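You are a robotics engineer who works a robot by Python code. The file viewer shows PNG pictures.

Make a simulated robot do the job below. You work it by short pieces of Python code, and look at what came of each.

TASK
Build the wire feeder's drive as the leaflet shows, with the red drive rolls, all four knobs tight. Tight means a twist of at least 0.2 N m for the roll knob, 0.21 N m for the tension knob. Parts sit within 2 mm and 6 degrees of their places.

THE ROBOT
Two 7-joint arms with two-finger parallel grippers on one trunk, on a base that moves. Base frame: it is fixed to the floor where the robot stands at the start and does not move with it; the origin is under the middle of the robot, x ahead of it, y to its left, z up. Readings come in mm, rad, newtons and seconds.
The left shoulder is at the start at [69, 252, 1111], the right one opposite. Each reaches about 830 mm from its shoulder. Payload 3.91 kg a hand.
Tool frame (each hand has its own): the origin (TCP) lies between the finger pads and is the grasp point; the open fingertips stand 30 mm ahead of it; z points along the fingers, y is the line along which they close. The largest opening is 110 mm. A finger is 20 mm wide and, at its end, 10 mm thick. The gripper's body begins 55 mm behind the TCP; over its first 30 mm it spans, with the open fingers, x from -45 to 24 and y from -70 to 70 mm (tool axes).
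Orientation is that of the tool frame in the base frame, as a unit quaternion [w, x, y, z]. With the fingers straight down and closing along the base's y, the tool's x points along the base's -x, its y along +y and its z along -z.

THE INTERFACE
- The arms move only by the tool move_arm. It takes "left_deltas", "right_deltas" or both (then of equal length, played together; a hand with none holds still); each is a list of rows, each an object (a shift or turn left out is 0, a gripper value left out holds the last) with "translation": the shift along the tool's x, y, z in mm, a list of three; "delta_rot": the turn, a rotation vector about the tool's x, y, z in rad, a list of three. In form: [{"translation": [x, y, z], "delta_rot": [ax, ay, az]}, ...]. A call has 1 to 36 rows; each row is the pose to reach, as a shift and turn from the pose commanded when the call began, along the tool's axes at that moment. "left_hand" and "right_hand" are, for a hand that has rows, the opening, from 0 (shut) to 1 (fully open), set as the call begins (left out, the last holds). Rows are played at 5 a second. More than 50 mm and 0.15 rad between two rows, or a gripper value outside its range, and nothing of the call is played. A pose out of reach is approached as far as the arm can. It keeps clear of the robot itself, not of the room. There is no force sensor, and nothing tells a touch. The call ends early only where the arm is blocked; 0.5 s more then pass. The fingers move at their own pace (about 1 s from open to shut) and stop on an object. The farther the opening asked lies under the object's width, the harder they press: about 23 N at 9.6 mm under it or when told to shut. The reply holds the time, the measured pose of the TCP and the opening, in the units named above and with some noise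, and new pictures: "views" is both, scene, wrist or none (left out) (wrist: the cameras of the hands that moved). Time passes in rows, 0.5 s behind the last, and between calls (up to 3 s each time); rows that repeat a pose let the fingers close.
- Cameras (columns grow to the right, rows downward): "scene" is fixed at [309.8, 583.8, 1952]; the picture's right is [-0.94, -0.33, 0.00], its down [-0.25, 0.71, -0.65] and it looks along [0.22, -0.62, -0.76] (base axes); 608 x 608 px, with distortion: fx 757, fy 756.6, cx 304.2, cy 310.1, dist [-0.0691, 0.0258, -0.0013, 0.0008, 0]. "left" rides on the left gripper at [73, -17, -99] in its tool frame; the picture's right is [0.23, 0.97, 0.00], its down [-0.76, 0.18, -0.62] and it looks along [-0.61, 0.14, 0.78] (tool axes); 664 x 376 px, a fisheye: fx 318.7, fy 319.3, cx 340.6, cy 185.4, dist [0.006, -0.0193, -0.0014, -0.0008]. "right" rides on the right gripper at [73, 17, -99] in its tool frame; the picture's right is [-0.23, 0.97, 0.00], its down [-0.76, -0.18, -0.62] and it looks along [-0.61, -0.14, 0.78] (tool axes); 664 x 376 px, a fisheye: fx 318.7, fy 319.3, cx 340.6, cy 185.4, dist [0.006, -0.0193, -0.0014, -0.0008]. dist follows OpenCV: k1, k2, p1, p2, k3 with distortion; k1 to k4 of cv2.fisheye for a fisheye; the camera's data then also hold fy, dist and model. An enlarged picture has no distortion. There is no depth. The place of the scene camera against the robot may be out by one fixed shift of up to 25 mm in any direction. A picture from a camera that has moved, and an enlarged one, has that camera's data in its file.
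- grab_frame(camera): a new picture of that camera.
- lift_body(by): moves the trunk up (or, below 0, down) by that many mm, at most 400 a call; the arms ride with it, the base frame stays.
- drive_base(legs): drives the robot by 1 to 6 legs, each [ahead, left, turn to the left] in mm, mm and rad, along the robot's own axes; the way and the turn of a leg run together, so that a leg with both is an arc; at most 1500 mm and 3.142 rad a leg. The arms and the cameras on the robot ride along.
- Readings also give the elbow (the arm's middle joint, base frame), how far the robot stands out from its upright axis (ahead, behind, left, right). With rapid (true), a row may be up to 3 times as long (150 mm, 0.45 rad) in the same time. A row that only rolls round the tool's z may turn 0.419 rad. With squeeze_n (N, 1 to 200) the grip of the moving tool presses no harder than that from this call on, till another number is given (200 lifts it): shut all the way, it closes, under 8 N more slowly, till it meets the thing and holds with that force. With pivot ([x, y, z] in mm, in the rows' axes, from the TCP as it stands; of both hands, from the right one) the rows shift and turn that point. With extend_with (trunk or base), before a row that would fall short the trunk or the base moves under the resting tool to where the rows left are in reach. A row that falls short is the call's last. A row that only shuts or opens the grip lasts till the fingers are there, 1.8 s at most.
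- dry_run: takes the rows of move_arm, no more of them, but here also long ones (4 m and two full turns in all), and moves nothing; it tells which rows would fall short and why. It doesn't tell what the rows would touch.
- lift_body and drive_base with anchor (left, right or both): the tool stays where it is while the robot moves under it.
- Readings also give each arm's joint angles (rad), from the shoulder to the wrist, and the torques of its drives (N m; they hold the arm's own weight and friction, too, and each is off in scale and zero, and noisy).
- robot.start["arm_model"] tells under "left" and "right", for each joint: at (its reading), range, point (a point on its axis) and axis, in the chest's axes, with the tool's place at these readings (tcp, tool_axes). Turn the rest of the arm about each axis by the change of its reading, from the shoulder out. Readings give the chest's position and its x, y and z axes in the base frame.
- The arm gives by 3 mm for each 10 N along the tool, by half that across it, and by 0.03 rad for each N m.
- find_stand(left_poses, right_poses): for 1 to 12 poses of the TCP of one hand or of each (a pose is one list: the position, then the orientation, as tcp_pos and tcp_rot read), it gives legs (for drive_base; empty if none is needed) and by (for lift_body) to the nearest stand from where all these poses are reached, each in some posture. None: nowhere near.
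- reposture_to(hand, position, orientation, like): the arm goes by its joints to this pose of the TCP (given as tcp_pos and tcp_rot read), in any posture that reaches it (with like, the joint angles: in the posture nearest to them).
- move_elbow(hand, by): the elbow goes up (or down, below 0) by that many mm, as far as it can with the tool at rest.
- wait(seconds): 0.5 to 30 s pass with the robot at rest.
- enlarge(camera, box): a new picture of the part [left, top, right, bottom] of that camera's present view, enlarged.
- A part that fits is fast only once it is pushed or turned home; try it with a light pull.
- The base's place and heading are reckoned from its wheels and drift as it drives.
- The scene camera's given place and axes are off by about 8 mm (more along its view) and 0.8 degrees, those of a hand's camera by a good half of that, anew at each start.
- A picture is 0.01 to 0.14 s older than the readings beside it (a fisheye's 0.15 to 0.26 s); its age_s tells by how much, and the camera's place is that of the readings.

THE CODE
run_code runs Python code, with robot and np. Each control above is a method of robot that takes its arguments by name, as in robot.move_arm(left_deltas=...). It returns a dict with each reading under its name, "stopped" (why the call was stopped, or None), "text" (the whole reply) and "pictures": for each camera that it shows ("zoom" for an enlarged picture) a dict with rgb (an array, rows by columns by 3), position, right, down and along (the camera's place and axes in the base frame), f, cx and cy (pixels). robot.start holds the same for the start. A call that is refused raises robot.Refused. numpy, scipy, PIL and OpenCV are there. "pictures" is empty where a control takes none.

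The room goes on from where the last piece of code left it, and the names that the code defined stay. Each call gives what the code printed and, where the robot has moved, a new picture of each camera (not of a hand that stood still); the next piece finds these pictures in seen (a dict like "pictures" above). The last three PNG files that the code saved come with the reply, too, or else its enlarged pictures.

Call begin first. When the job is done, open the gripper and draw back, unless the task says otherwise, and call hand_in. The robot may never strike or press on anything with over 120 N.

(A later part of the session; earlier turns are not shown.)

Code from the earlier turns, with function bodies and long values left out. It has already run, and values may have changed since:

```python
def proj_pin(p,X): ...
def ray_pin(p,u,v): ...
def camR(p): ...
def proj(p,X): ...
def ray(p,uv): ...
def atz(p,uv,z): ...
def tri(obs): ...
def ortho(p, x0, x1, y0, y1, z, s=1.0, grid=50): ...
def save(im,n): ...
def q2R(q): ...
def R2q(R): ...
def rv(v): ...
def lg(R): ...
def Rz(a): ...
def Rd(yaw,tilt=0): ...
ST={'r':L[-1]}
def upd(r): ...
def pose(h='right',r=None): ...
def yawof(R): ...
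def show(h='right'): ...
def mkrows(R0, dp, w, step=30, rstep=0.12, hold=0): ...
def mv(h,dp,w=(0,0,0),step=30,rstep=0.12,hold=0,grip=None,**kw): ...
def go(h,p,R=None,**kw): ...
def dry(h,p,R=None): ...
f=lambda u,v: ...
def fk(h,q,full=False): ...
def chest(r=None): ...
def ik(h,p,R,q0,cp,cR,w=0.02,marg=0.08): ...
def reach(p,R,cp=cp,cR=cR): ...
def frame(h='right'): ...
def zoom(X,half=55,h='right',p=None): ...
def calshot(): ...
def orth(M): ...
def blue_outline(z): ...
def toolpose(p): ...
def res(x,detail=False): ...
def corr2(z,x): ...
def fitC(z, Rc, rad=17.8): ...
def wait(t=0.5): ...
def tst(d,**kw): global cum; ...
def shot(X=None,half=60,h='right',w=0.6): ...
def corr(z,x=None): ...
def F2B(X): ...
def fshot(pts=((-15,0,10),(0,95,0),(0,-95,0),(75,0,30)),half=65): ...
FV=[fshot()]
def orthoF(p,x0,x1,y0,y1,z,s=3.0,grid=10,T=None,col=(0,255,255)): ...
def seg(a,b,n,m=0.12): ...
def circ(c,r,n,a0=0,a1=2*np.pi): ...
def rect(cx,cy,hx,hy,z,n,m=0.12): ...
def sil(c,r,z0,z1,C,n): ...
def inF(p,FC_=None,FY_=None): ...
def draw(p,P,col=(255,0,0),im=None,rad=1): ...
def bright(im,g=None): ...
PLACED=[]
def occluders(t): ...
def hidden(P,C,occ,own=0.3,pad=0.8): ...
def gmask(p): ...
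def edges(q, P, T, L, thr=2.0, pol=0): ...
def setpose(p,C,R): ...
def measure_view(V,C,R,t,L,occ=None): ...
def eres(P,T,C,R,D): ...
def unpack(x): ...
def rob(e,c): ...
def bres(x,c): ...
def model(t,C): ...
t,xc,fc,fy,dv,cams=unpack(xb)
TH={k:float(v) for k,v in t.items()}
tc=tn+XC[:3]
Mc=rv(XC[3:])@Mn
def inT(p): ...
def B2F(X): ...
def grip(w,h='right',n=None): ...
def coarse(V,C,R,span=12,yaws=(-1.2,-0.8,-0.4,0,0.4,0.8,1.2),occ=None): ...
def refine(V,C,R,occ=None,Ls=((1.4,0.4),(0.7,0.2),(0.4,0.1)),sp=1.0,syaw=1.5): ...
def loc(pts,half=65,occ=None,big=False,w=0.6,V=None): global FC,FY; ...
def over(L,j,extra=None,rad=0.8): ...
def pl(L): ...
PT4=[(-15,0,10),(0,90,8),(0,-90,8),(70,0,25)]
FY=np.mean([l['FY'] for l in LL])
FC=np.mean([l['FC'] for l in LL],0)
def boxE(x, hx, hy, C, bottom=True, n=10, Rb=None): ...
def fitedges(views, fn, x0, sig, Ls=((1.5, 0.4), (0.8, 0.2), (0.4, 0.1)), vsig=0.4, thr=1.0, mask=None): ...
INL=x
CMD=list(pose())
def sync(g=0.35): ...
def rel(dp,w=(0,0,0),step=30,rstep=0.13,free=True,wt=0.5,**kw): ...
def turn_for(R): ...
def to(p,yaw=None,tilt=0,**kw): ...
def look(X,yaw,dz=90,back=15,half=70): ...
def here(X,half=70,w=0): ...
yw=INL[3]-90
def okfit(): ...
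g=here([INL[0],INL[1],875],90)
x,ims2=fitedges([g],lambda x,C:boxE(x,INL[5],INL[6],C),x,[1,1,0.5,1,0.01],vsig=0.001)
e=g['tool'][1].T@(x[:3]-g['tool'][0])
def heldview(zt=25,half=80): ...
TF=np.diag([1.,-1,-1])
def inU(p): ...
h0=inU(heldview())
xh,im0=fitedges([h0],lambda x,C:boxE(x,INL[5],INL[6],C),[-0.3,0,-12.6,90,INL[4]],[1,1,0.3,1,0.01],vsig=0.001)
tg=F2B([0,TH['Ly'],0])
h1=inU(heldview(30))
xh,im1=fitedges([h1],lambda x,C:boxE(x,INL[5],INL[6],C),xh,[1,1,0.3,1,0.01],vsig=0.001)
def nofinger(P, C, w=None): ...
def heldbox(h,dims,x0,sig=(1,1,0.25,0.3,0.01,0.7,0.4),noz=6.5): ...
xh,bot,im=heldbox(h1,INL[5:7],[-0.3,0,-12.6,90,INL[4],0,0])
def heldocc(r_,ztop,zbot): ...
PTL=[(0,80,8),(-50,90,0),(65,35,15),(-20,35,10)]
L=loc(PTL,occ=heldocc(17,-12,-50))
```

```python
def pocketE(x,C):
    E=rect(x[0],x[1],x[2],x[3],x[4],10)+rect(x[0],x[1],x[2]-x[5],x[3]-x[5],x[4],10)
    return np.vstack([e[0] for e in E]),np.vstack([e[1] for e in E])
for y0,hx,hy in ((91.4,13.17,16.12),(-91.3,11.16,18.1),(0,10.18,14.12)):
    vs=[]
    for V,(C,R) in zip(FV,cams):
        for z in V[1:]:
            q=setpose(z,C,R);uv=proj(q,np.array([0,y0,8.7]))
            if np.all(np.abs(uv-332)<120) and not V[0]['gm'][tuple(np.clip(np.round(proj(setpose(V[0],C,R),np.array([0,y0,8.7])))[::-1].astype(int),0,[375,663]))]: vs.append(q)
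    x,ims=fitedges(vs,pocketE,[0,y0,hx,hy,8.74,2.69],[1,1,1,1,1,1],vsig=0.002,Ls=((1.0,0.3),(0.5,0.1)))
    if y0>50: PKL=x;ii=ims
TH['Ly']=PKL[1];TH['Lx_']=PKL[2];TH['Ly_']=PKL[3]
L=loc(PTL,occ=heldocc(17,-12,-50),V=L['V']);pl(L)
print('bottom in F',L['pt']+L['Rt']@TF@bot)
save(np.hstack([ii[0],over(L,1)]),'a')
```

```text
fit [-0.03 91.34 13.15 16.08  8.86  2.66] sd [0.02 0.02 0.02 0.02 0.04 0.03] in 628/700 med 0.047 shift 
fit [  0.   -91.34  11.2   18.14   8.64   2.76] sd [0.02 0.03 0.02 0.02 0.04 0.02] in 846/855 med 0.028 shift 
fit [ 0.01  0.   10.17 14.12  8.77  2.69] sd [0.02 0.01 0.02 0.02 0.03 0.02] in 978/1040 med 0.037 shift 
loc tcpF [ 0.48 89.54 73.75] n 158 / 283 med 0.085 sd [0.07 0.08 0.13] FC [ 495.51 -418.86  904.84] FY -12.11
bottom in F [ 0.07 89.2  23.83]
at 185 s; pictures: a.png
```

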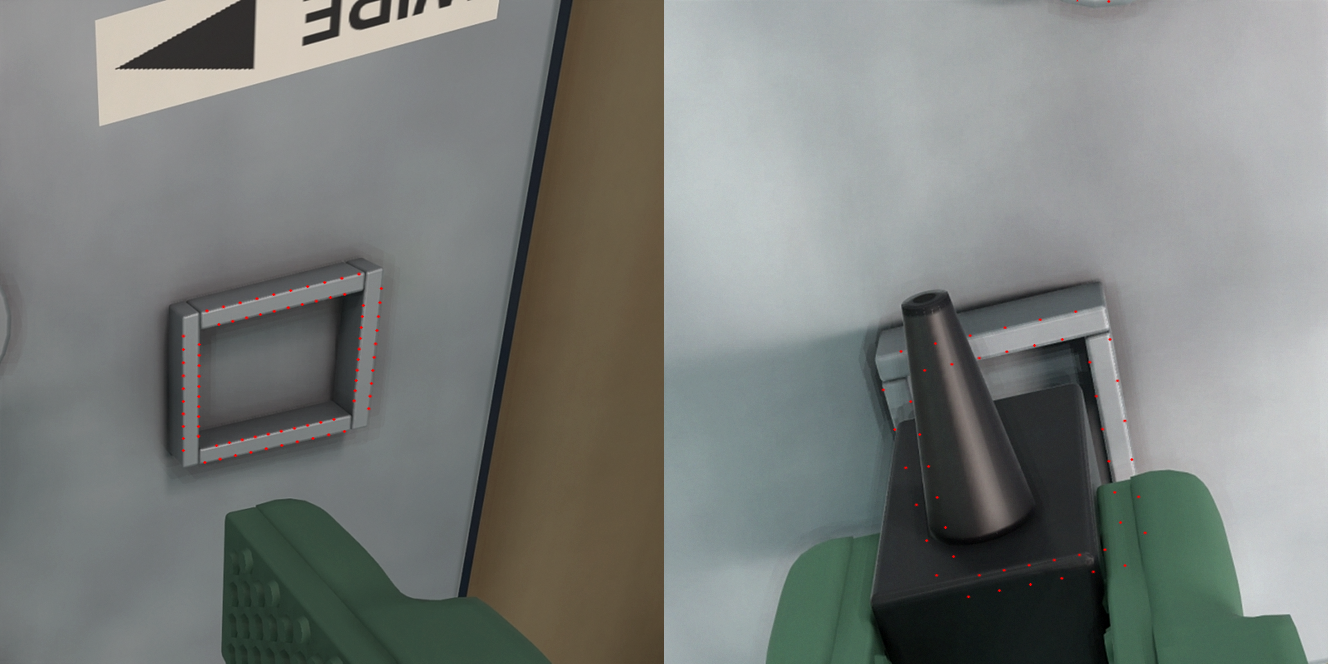

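```python
def torq(n=3):
    return np.mean([wait(0.5)['right_joint torques'] for _ in range(n)],0)
def wrench(dt):
    cp,cR=chest();pp,RR,pts,axs=fk('right',ST['r']['right_joint angles'],True)
    Jv=np.cross(axs,pp-pts)/1000@cR.T
    W=1/np.array([.3,.3,.2,.2,.06,.06,.05])
    return -np.linalg.lstsq(Jv*W[:,None],dt*W,rcond=None)[0]   # force on the tool
def relF(d,w=(0,0,0),**kw):
    R=Rz(np.radians(FY));return rel(R@np.asarray(d,float),R@np.asarray(w,float),**kw)
def where(pts,bot,occ,half=65):
    L=loc(pts,half=half,occ=heldocc(*occ) if occ else None,w=0);L['b']=L['pt']+L['Rt']@TF@bot;return L
def align(tg,pts,bot,occ,tol=0.3,n=6,yaw=None,half=65):
    tg=np.array(tg,float)
    for i in range(n):
        L=where(pts,bot,occ,half);e=tg-L['b']
        print(' align',L['b'],'n',L['n'],'med',L['med'],'sd',L['sd'],'yaw %.2f'%yawof(L['Rt']))
        if np.abs(e[:2]).max()<tol and abs(e[2])<1.0: break
        if i==n-1: break
        dw=0 if yaw is None else np.radians((yaw-yawof(L['Rt'])+180)%360-180)
        g=1 if i<1 or np.linalg.norm(e)>1.5 else 0.6
        relF(e*g,[0,0,dw],step=4,free=False,wt=0.7)
    return L
def down(steps,pts,bot,occ,L,maxlag=3.0,half=65,w=0):
    t0=torq(2);zc=L['b'][2]
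    for dz in steps:
        relF([0,0,-dz],[0,0,w],step=1.0,free=False,wt=0.7);zc-=dz
        L=where(pts,bot,occ,half);F=wrench(torq(2)-t0)
        print(' down',L['b'],'lag %.1f'%(L['b'][2]-zc),'F',F,'n',L['n'],'w',ST['r']['right_gripper_width'])
        if L['b'][2]-zc>maxlag: break
    L['zc']=zc
    return L
OC=(17,-12,-50)
L=align([0,91.34,TH['hp']+5],PTL,bot,OC,tol=0.6,yaw=90)
L=align([0,91.34,TH['hp']+1.5],PTL,bot,OC,yaw=90)
i1=over(L,1)
L=down([2,1.5,1.5],PTL,bot,OC,L,2.0)
save(np.hstack([i1,over(L,1)]),'a')
```

```text
align [ 0.07 89.21 23.82] n 160 med 0.086 sd [0.07 0.08 0.13] yaw 90.32
 align [ 0.45 90.5  14.13] n 143 med 0.094 sd [0.06 0.07 0.12] yaw 89.86
 align [-0.07 91.43 14.02] n 144 med 0.109 sd [0.07 0.07 0.12] yaw 89.94
 align [-0.07 91.43 14.02] n 147 med 0.112 sd [0.07 0.07 0.12] yaw 89.94
 align [-0.06 91.3   9.65] n 128 med 0.113 sd [0.07 0.1  0.13] yaw 89.88
 down [-0.02 90.6   8.  ] lag 0.3 F [-1.99  0.48  0.1 ] n 123 w 18.7
 down [-0.04 90.67  6.42] lag 0.3 F [-0.24  0.19  0.4 ] n 116 w 18.7
 down [-0.09 90.75  4.29] lag -0.4 F [-0.22  0.16  0.1 ] n 140 w 18.7
at 197 s; pictures: scene, right, a.png
```

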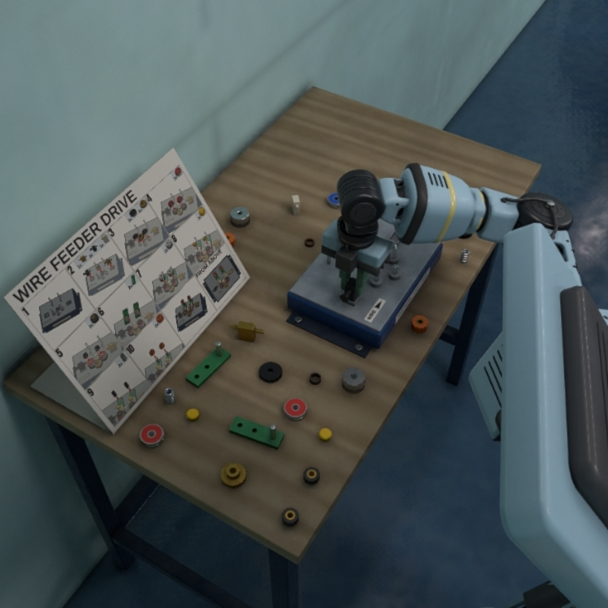

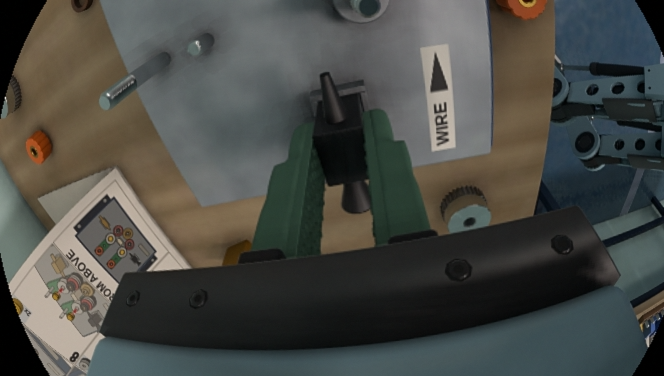

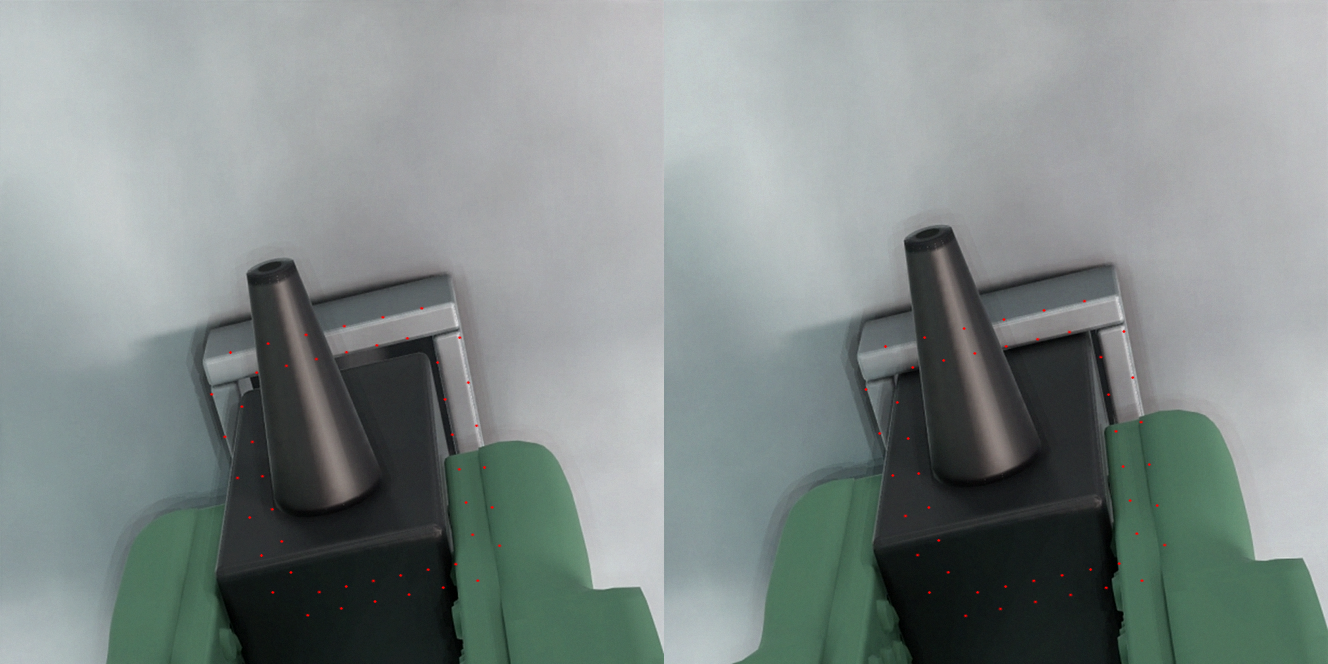

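```python
L=down([2,1.5,1,1,1,1,1],PTL,bot,OC,L,2.6)
save(over(L,1),'a')
```

```text
down [-0.08 90.66  2.3 ] lag 0.0 F [0.02 0.03 0.  ] n 128 w 18.7
 down [-0.08 90.63  1.31] lag 0.5 F [0.07 0.11 0.28] n 139 w 18.7
 down [-0.1  90.82  0.37] lag 0.6 F [0.18 0.29 0.66] n 142 w 18.7
 down [-0.1  90.7   0.43] lag 1.6 F [ 0.27 -0.23  2.83] n 133 w 18.7
 down [-0.16 90.91  0.27] lag 2.5 F [ 0.09 -0.48  5.17] n 136 w 18.7
 down [-0.17 90.95  0.42] lag 3.6 F [-0.14 -0.66  7.63] n 140 w 18.7
at 211 s; pictures: scene, right, a.png
```

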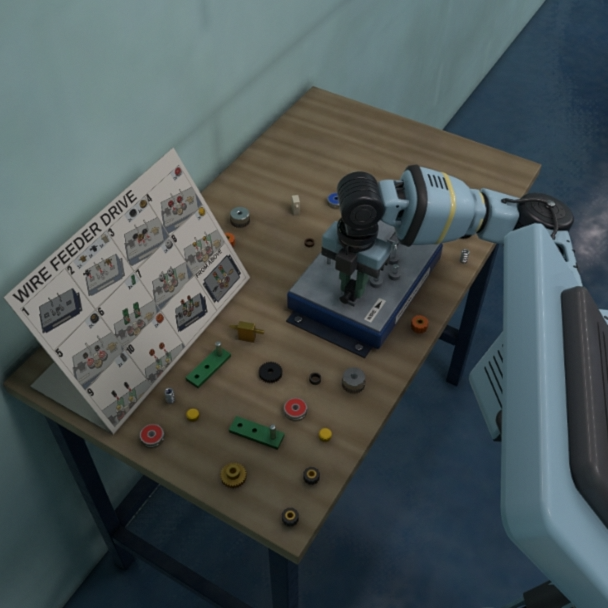

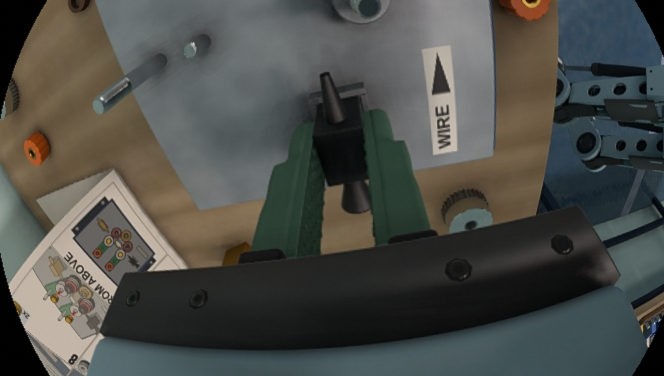

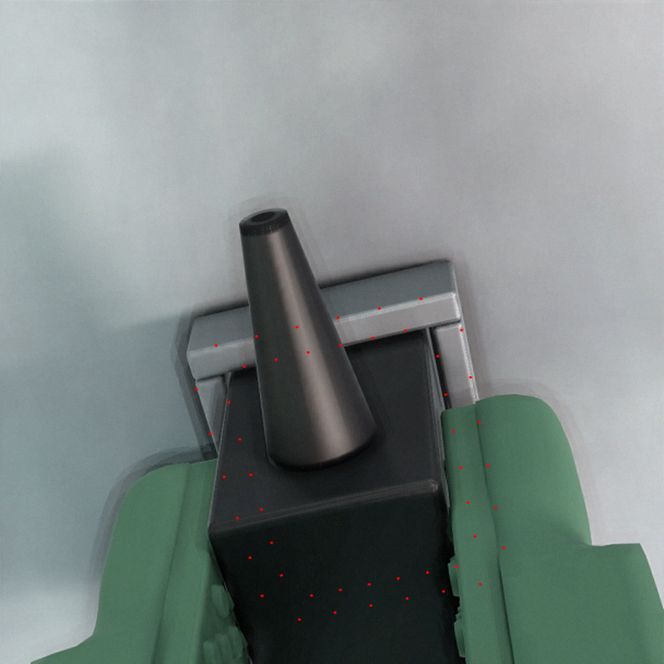

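```python
T0=torq(2)
for dz in (-1.5,-1.5,6,1.5,1.5,-3.5):
    relF([0,0,dz],step=1,free=False,wt=0.7);L=where(PTL,bot,OC);print(dz,L['b'],wrench(torq(2)-T0)+[0,0,7.6])
save(over(L,1)[200:600,100:600],'a')
```

```text
-1.5 [-0.2  91.17  0.32] [-0.09 -0.5   9.92]
-1.5 [-0.21 91.22  0.3 ] [-0.36 -1.47 14.46]
6 [-0.24 90.95  0.43] [-0.01  0.62  0.71]
1.5 [-0.25 90.89  1.91] [0.1  0.63 0.57]
1.5 [-0.2  90.42  3.79] [0.08 0.69 0.23]
-3.5 [-0.14 91.    0.39] [0.22 0.69 0.99]
at 227 s; pictures: scene, a.png
```

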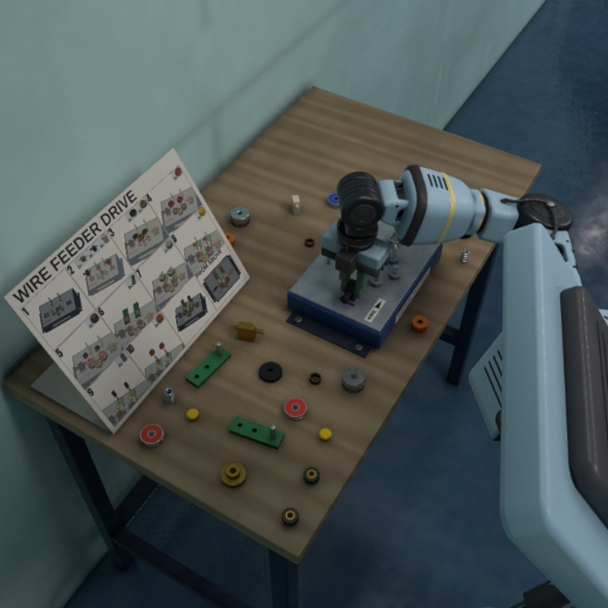

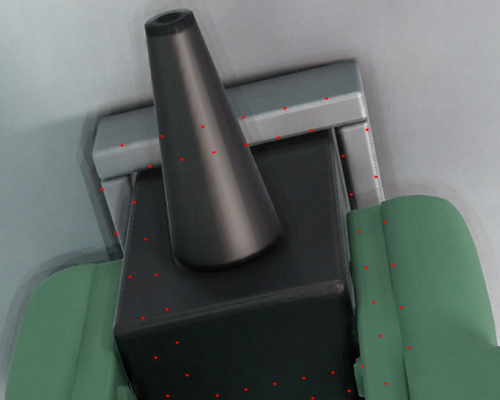

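```python
print(grip(36))
to(CMD[0]+[0,0,30],step=8);to(CMD[0]+[0,0,35])
PLACED.append((0,91.34,17,0,38));PLACED.append((0,66,7,22,36));PLACED.append((0,116,10,20,38))
to([600,-260,1020],0);grip(60)
G=[look([680,-215,880],-5,dz=90,back=20),look([680,-215,880],60,dz=100,back=20)];show()
save(np.hstack([bright(g['rgb']) for g in G]),'a')
```

```text
35.9
right [ 669.6 -232.9  980.8] yaw 59.8 z [-0.001, -0.003, -1.0] w 60.1 q [-0.7   1.7   1.3   1.42  1.6  -1.69 -0.55] el [ 387. -347. 1138.] chest [24.3, 109.5, 1125.3] t 240.1
at 240 s; pictures: scene, right, a.png
```

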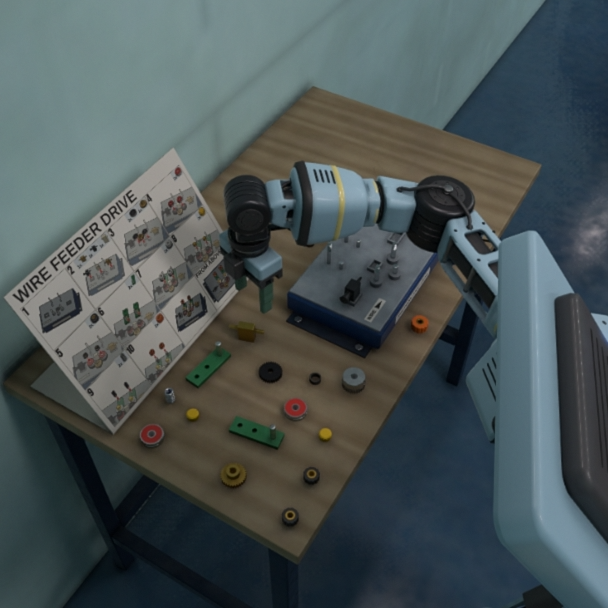

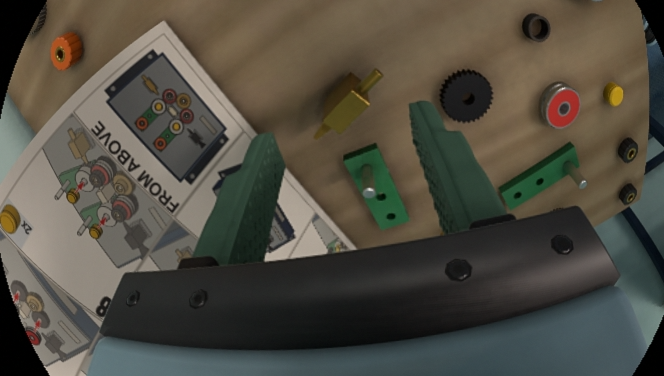

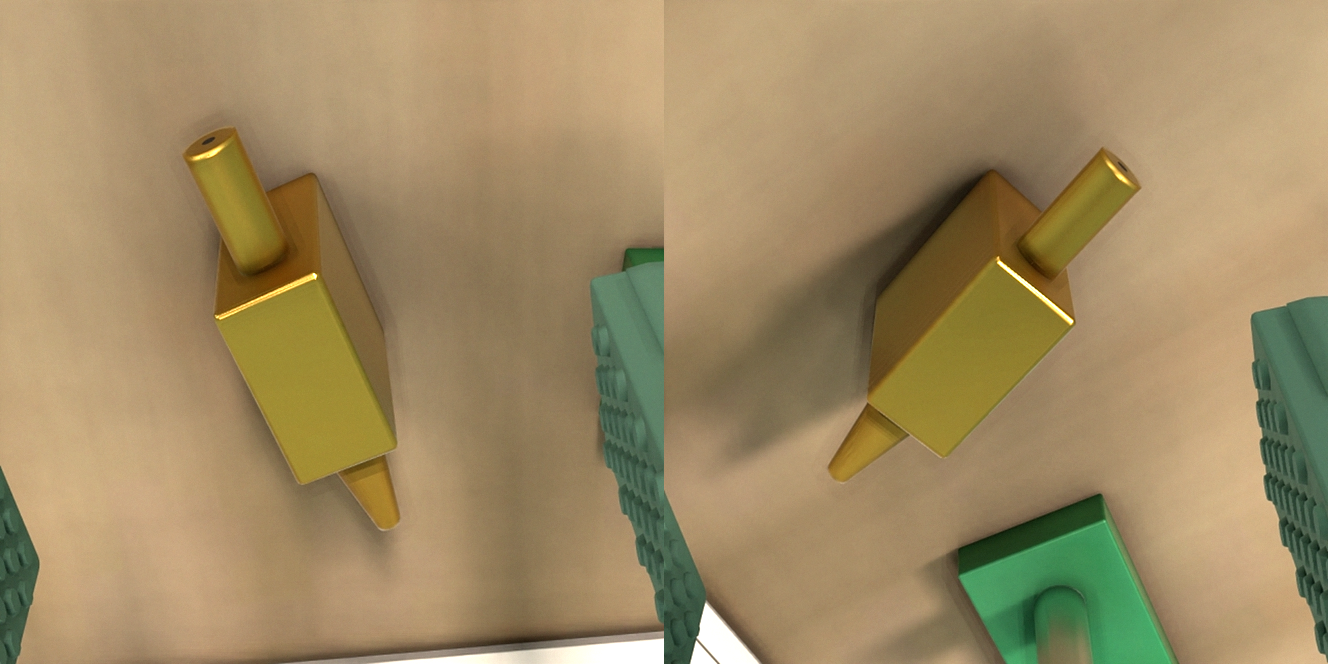

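```python
ZT=850.1
cs=np.array([tri([(G[0],a_),(G[1],b_)])[0] for a_,b_ in [((216,318),(334,258)),((318,274),(411,322)),((397,447),(281,458)),((301,485),(204,402))]]);print(cs)
d=cs[2]+cs[3]-cs[0]-cs[1]
OUT,ims=fitedges(G,lambda x,C:boxE(x,x[5],x[6],C),np.r_[cs.mean(0),np.degrees(np.arctan2(d[1],d[0]))-90,cs[:,2].mean()-ZT,7.7,14.7],[2,2,2,3,3,1,1],Ls=((1.5,0.4),(0.8,0.2),(0.4,0.1)))
def pickbox(B,dy,depth=18,opening=36):
    yw=B[3]+dy;zt=B[2]
    to([B[0],B[1],zt+70],yw);grip(opening)
    to([B[0],B[1],zt+38],yw,step=10)
    g=here([B[0],B[1],zt-12],80)
    x,ims=fitedges([g],lambda x,C:boxE(x,B[5],B[6],C),B[:5],[1,1,0.5,1,0.01],vsig=0.001)
    if FITN<25: print('NOT FOUND');return None,ims[0]
    to([x[0],x[1],zt+30-depth],x[3]+dy,step=5)
    g=here([B[0],B[1],zt-12],90)
    x,ims=fitedges([g],lambda x,C:boxE(x,B[5],B[6],C),x,[1,1,0.5,1,0.01],vsig=0.001)
    e=TF@g['tool'][1].T@(x[:3]-g['tool'][0]);print('in upright tool',e,yawof(g['tool'][1])-x[3])
    return e,ims[0]
import inspect
_fe=fitedges
import io,contextlib
def fitedges(*a,**k):
    global FITN
    b=io.StringIO()
    with contextlib.redirect_stdout(b): o=_fe(*a,**k)
    s_=b.getvalue();FITN=int(s_.split(' in ')[1].split('/')[0])
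    if not QUIET: print(s_,end='')
    return o
QUIET=False
e,im=pickbox(OUT,90,opening=34);show()
save(np.hstack([ims[1],im]),'a')
```

```text
[[ 667.63 -226.84  885.02]
 [ 666.05 -211.9   884.51]
 [ 694.96 -208.7   884.66]
 [ 696.61 -223.78  885.11]]
fit [ 681.39 -217.8   884.58  -84.39   38.07    7.76   14.77] sd [0.47 0.3  0.95 0.2  0.35 0.06 0.09] in 123/158 med 0.068 shift [ 0.22  0.01 -0.07 -0.22 -0.01  0.08]
fit [ 681.81 -217.8   885.03  -84.45   38.07] sd [0.14 0.05 0.26 0.23 0.01] in 47/82 med 0.110 shift 
fit [ 681.58 -216.9   884.86  -84.01   38.06] sd [0.13 0.03 0.2  0.15 0.01] in 55/82 med 0.074 shift 
in upright tool [ -0.45   0.54 -11.19] 89.69684700192347
right [ 681.4 -216.4  896.4] yaw 5.7 z [0.002, -0.002, -1.0] w 34.2 q [-0.78  1.75  1.13  1.39  1.65 -1.42  0.41] el [ 401. -341. 1127.] chest [24.3, 109.5, 1125.3] t 247.4
at 247 s; pictures: scene, right, a.png
```

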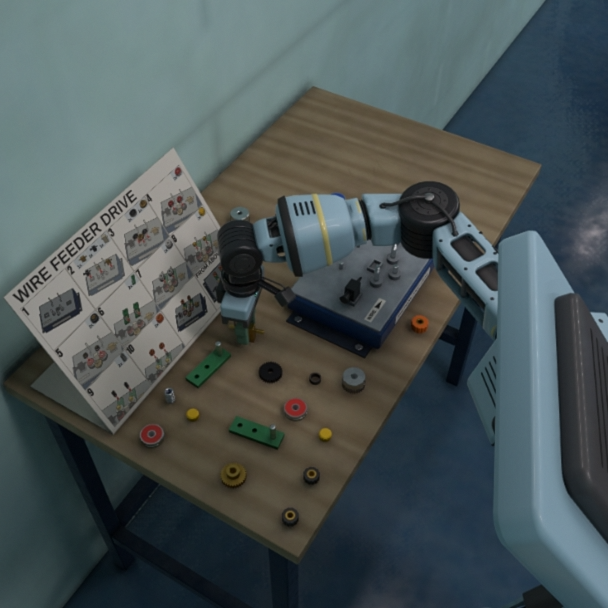

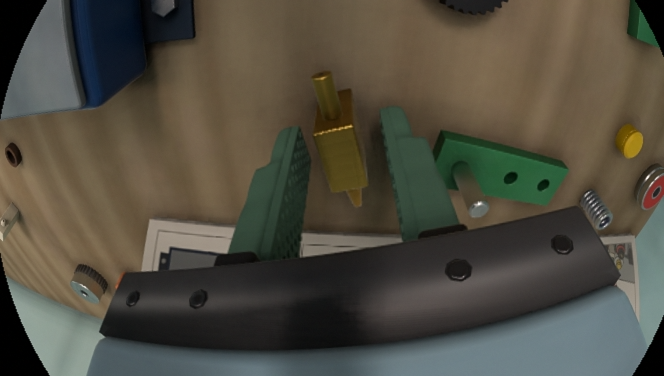

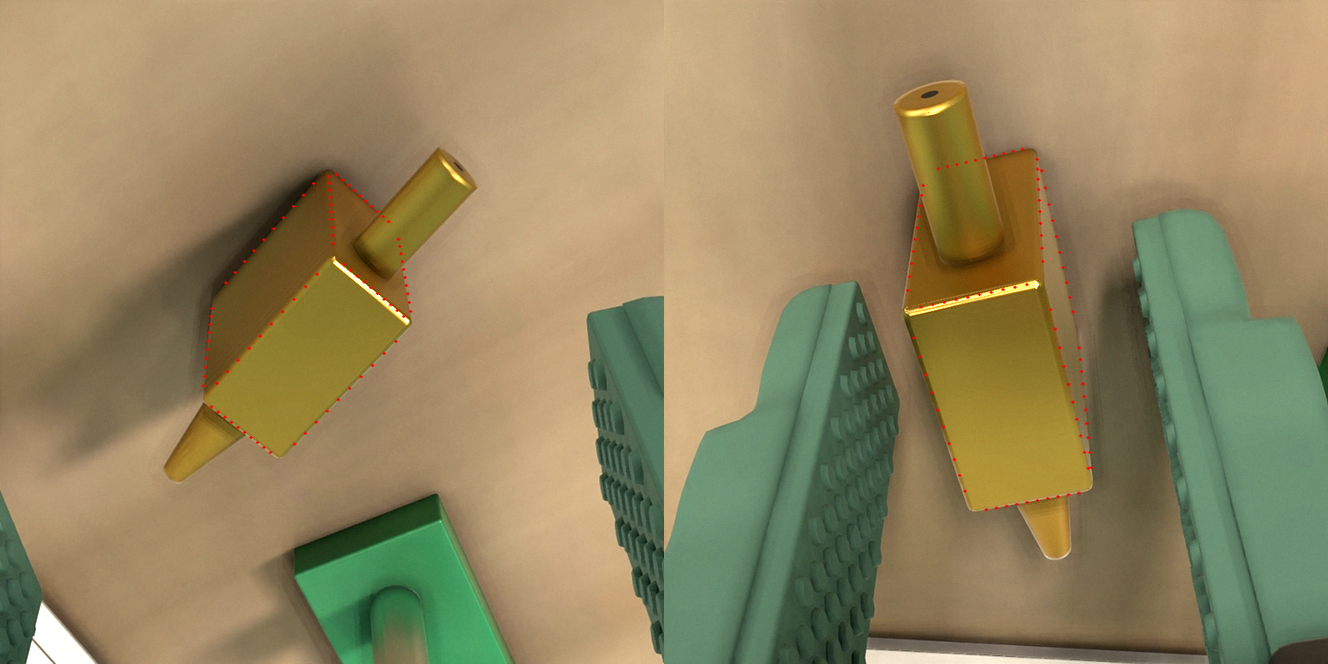

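```python
print(grip(0))
to(CMD[0]+[0,0,25],step=8);to([CMD[0][0]-20,CMD[0][1],1030],step=20)
tg=F2B([0,-91.34,0])
to([tg[0],tg[1],1030],FY+60);to([tg[0],tg[1],1010],FY+90);show()
to([tg[0],tg[1],FC[2]+TH['hp']+49.3+12],FY+90,step=15);show()
h1=inU(heldview(30))
xh,bot,im=heldbox(h1,OUT[5:7],[e[0],0,e[2],90,OUT[4],0,0])
PTR=[(0,-100,8),(-20,-35,10),(65,-35,15),(-42,0,10)]
L=where(PTR,bot,OC);pl(L);print(L['b'])
save(np.hstack([im,over(L,1)]),'a')
```

```text
15.6
right [ 476.4 -509.1 1009.3] yaw 78.0 z [0.0, 0.0, -1.0] w 15.6 q [-0.82  1.05  1.74  1.45  1.38 -1.95 -1.52] el [ 199. -432. 1091.] chest [23.8, 107.8, 1132.8] t 257.9
right [ 474.6 -509.1  974. ] yaw 78.0 z [0.0, 0.0, -1.0] w 15.6 q [-0.79  1.02  1.63  1.48  1.38 -1.86 -1.52] el [ 187. -433. 1083.] chest [23.8, 107.8, 1132.8] t 259.3
fit [ -0.84   0.04 -11.23  89.67  38.07  -1.77  -0.14] sd [0.11 0.11 0.18 0.24 0.01 0.2  0.16] in 70/78 med 0.053 shift 
bottom centre (upright tool) [  0.34  -0.06 -49.28]
loc tcpF [ -0.9  -91.35  70.15] n 91 / 156 med 0.079 sd [0.16 0.11 0.18] FC [ 494.34 -419.8   903.87] FY -11.98
[ -0.94 -91.66  20.87]
at 259 s; pictures: scene, right, a.png
```

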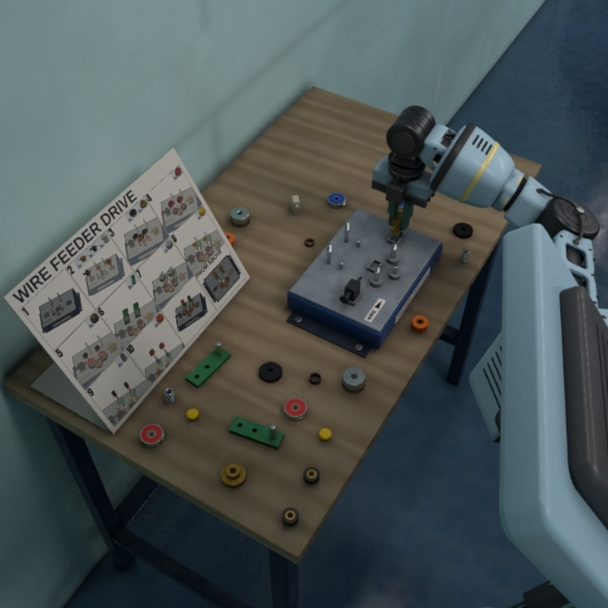

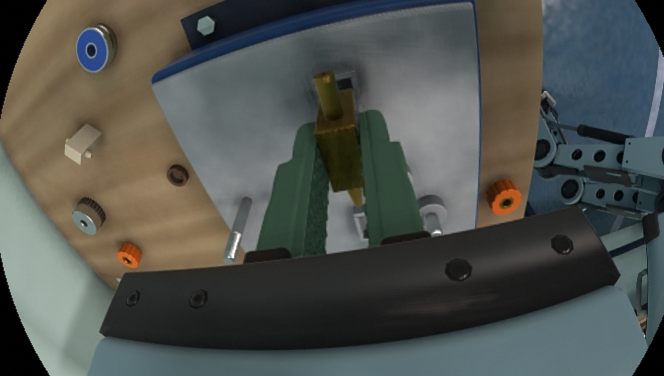

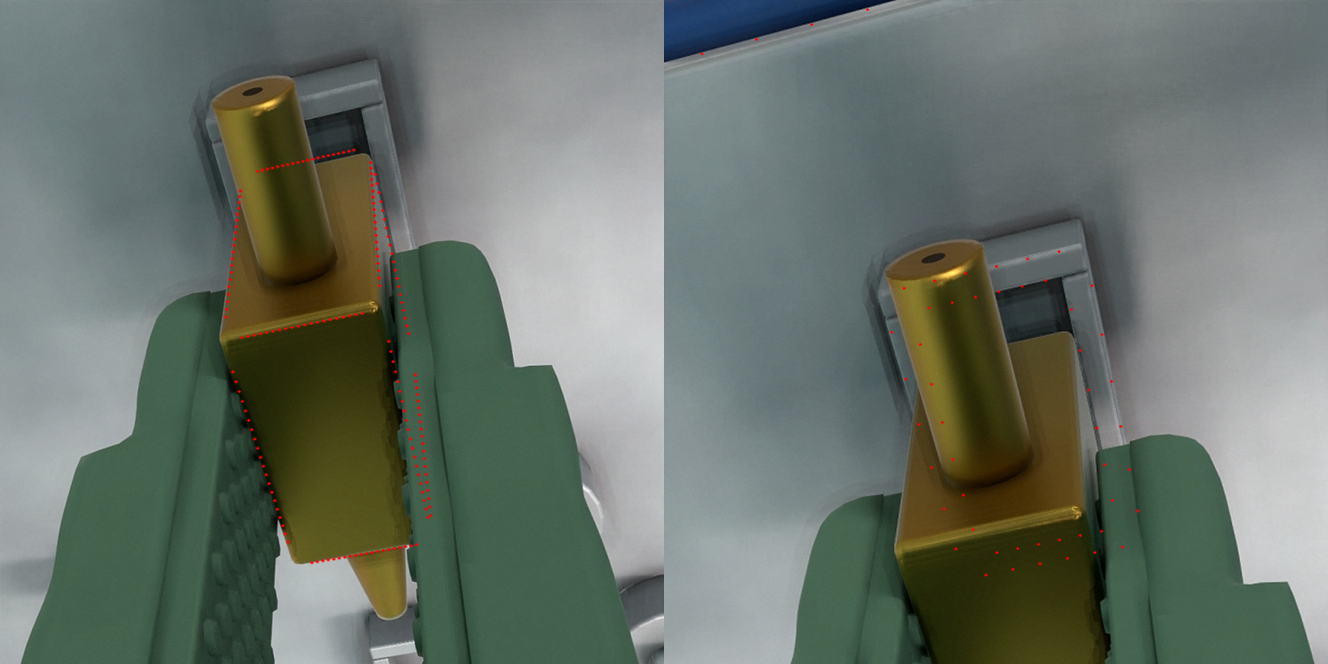

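```python
def heldbox(h,dims,x0,sig=(1,1,0.25,0.2,0.01,0.15,0.15),noz=2.0):
    def fn(x,C): return boxE(x,dims[0],dims[1],C,n=24,Rb=rv([np.radians(x[6]),np.radians(x[5]),0])@Rz(np.radians(x[3])))
    def mk(P,C): return nofinger(P,C)&~((P[:,2]<x0[2]-x0[4]+1)&(P[:,1]>-noz))
    x,ims=fitedges([h],fn,x0,sig,vsig=0.001,mask=mk,Ls=((1.0,0.3),(0.6,0.15),(0.35,0.1)))
    bot=x[:3]+rv([np.radians(x[6]),np.radians(x[5]),0])@[0,0,-x[4]]
    print('bottom centre (upright tool)',bot)
    return x,bot,ims[0]
xh,bot,im=heldbox(h1,OUT[5:7],[e[0],0,e[2],90,OUT[4],0,0])
L=align([0,-91.34,TH['hp']+5],PTR,bot,OC,tol=0.6,yaw=90)
L=align([0,-91.34,TH['hp']+1.5],PTR,bot,OC,yaw=90)
i1=over(L,1)
L=down([2,1.5,1.5],PTR,bot,OC,L,1.6)
if L['b'][2]<6: L=down([2,2,1.5,1.5,1],PTR,bot,OC,L,2.0)
save(np.hstack([im[:,100:560],i1[:,100:560],over(L,1)[:,100:560]]),'a')
```

```text
fit [ -0.51  -0.03 -11.25  89.87  38.07  -0.1   -0.02] sd [0.1  0.07 0.16 0.18 0.01 0.09 0.11] in 68/100 med 0.059 shift 
bottom centre (upright tool) [ -0.45  -0.04 -49.31]
 align [ -0.92 -90.87  20.83] n 92 med 0.082 sd [0.16 0.11 0.18] yaw 89.89
 align [ -0.08 -90.75  13.3 ] n 73 med 0.057 sd [0.16 0.13 0.19] yaw 89.89
 align [ -0.08 -90.75  13.29] n 74 med 0.056 sd [0.16 0.13 0.19] yaw 89.89
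 align [ -0.   -91.02  10.65] n 69 med 0.082 sd [0.16 0.14 0.21] yaw 89.92
 align [ -0.01 -91.28  10.2 ] n 72 med 0.076 sd [0.16 0.14 0.21] yaw 90.37
 down [  0.08 -91.43   8.63] lag 0.4 F [-0.03  0.03  0.21] n 63 w 15.6
 down [  0.35 -91.5    7.36] lag 0.7 F [ 0.02 -0.03 -0.32] n 59 w 15.6
 down [  0.39 -91.52   6.65] lag 1.5 F [-0.02 -0.03 -0.04] n 58 w 15.6
at 271 s; pictures: scene, right, a.png
```

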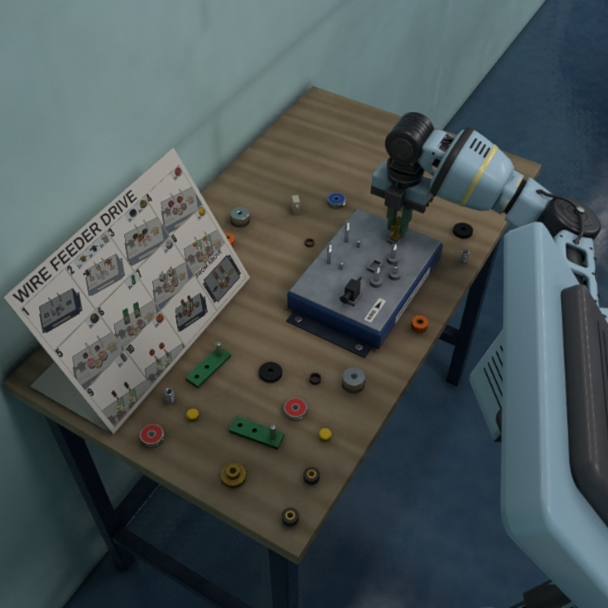

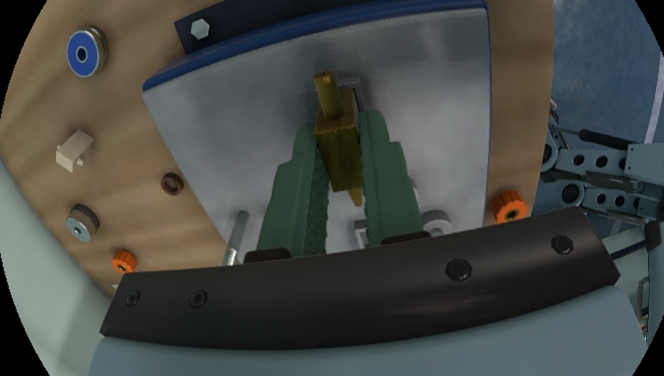

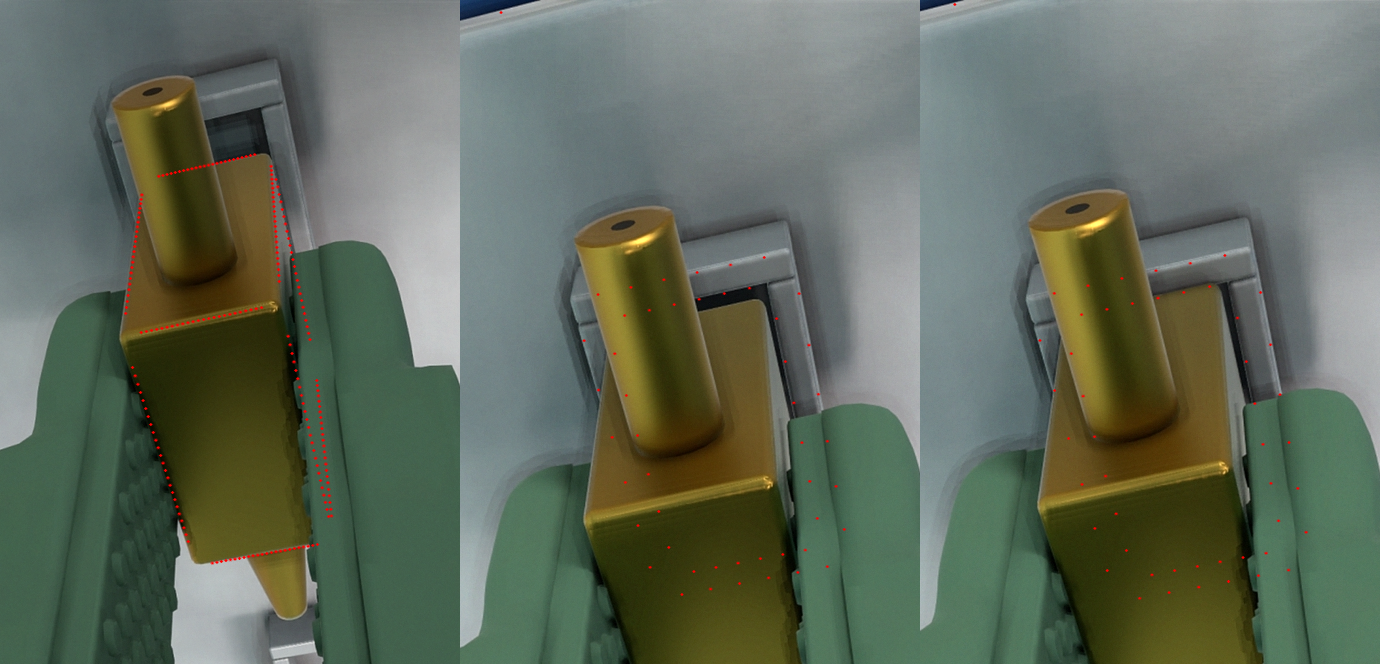

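```python
def down(steps,pts,bot,occ,L,Fmax=5.0,half=65,w=0,t0=None,maxlag=5):
    global T0
    T0=torq(2) if t0 is None else t0
    zc=L.get('zc',L['b'][2])
    for dz in steps:
        relF([0,0,-dz],[0,0,w],step=1.0,free=False,wt=0.7);zc-=dz
        L=where(pts,bot,occ,half);dt=torq(2)-T0;F=wrench(dt)
        print(' down',L['b'],'lag %.1f'%(L['b'][2]-zc),'F',F,'t7 %.2f'%dt[6],'n',L['n'],'w',ST['r']['right_gripper_width'])
        if F[2]>Fmax or L['b'][2]-zc>maxlag or np.hypot(F[0],F[1])>8: break
    L['zc']=zc;L['F']=F
    return L
L=down([2,2,1.5,1.5,1,1,1,1],PTR,bot,OC,L)
def release(w,up=35,back=1.5):
    relF([0,0,back],step=1,free=False);print('open',grip(w))
    rel([0,0,up],step=6)
if L['b'][2]<1.2:
    release(32);PLACED+= [(0,-91.34,18,0,38),(0,-66,6,22,36),(0,-116,6,22,36)]
    to(CMD[0]+[0,0,30]);grip(110)
    to([470,-420,1030],-12)
    L=loc(PT4);pl(L)
    z=here(F2B([0,0,20]),170);save(z['rgb'],'a')
```

```text
down [ -0.12 -90.98   4.7 ] lag 1.5 F [1.34 2.21 0.48] t7 -0.02 n 54 w 15.6
 down [  0.13 -90.99   3.6 ] lag 2.4 F [-0.15  2.81  0.5 ] t7 -0.06 n 48 w 15.6
 down [  0.26 -90.58   1.73] lag 2.0 F [0.05 2.89 0.62] t7 -0.05 n 62 w 15.6
 down [  0.5  -90.98   0.5 ] lag 2.3 F [0.08 2.84 0.63] t7 -0.04 n 37 w 15.6
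 down [  0.37 -90.87  -1.19] lag 1.6 F [-0.79  3.    1.07] t7 -0.06 n 41 w 15.6
 down [  0.64 -90.48  -2.17] lag 1.6 F [-0.15  0.21  2.15] t7 -0.03 n 63 w 15.6
 down [  0.51 -90.4   -2.36] lag 2.4 F [2.18 0.34 4.16] t7 0.01 n 63 w 15.6
 down [  0.31 -90.48  -2.18] lag 3.6 F [-0.39  1.59  6.23] t7 -0.01 n 63 w 15.6
open 31.6
loc tcpF [-24.61  -5.33 126.36] n 376 / 535 med 0.063 sd [0.09 0.09 0.11] FC [ 494.53 -419.44  904.52] FY -11.97
at 301 s; pictures: scene, right, a.png
```

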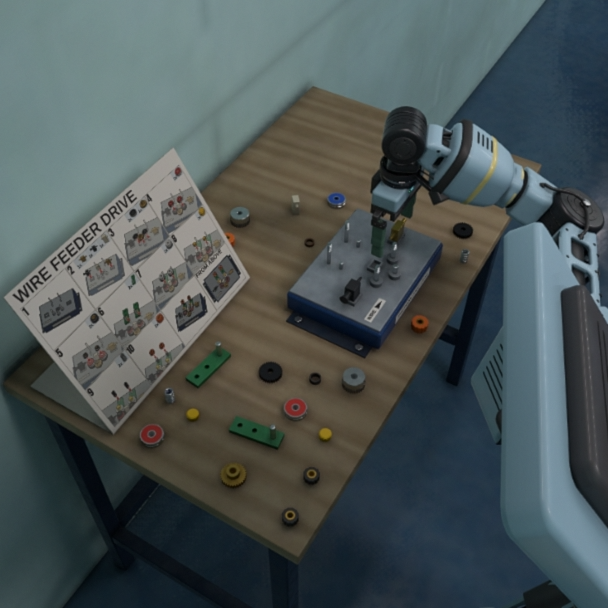

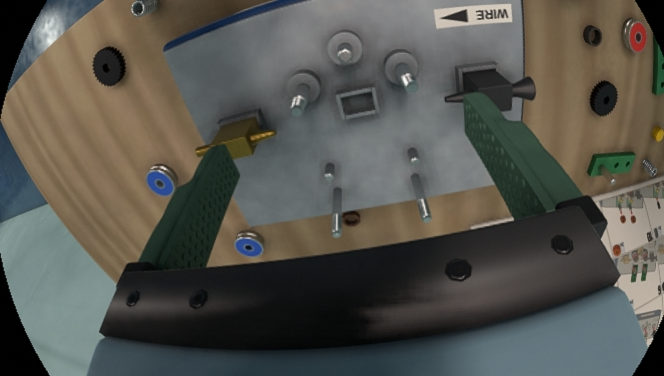

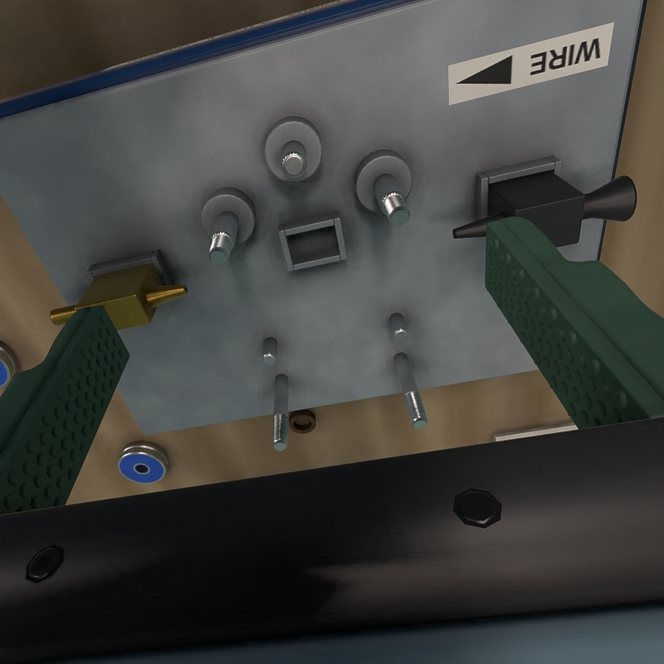

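```python
def walk(x,y,hd):
    bx,by,bh=ST['r']['robot x, y, heading'];d=Rz(-bh)[:2,:2]@[x-bx,y-by]
    legs=[[float(d[0]),float(d[1]),0]]
    if abs(np.radians(hd)-bh)>0.02: legs.append([0,0,float(np.radians(hd)-bh)])
    r=upd(robot.drive_base(legs=legs));wait(1.0);CMD[0],CMD[1]=pose();print('base',ST['r']['robot x, y, heading'])
def refind(yw=-12):
    global FC,FY
    to([FC[0]-25,FC[1]+5,1040],yw)
    L=loc(PT4,big=True,w=0);pl(L);LL=[L]
    for d in ([-15,10,-10],[10,-15,0]):
        rel(d);L=loc(PT4,w=0);LL.append(L)
    FY=np.mean([l['FY'] for l in LL]);FC=np.mean([l['FC'] for l in LL],0);print('FC',FC,FY,[l['n'] for l in LL])
to([470,-420,1060],-12)
FC0=FC.copy()
walk(49,-117,20);refind();show()
G=[look([715,-572,880],-10,dz=90,back=20),look([715,-572,880],70,dz=95,back=20)];show()
save(np.hstack([bright(g['rgb']) for g in G]),'a')
```

```text
base [46.7, -113.2, 0.345]
loc tcpF [-24.61  -3.05 137.96] n 396 / 524 med 0.064 sd [0.1  0.1  0.12] FC [ 494.22 -415.64  903.85] FY -11.79
FC [ 494.3  -415.84  904.22] -11.792822667960971 [396, 377, 378]
right [ 464.1 -422.2 1029.9] yaw -12.1 z [-0.006, 0.005, -1.0] w 109.6 q [-0.91  1.4   1.79  2.36  1.84 -1.86  1.21] el [ 284. -651. 1123.] chest [93.4, -97.7, 1131.1] t 311.9
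right [ 708.5 -590.3  977.4] yaw 70.0 z [0.006, -0.001, -1.0] w 109.6 q [-0.88  1.81  1.37  1.1   1.61 -1.61 -1.12] el [ 401. -593. 1152.] chest [92.8, -98.5, 1144.7] t 318.0
at 318 s; pictures: scene, right, left, a.png
```

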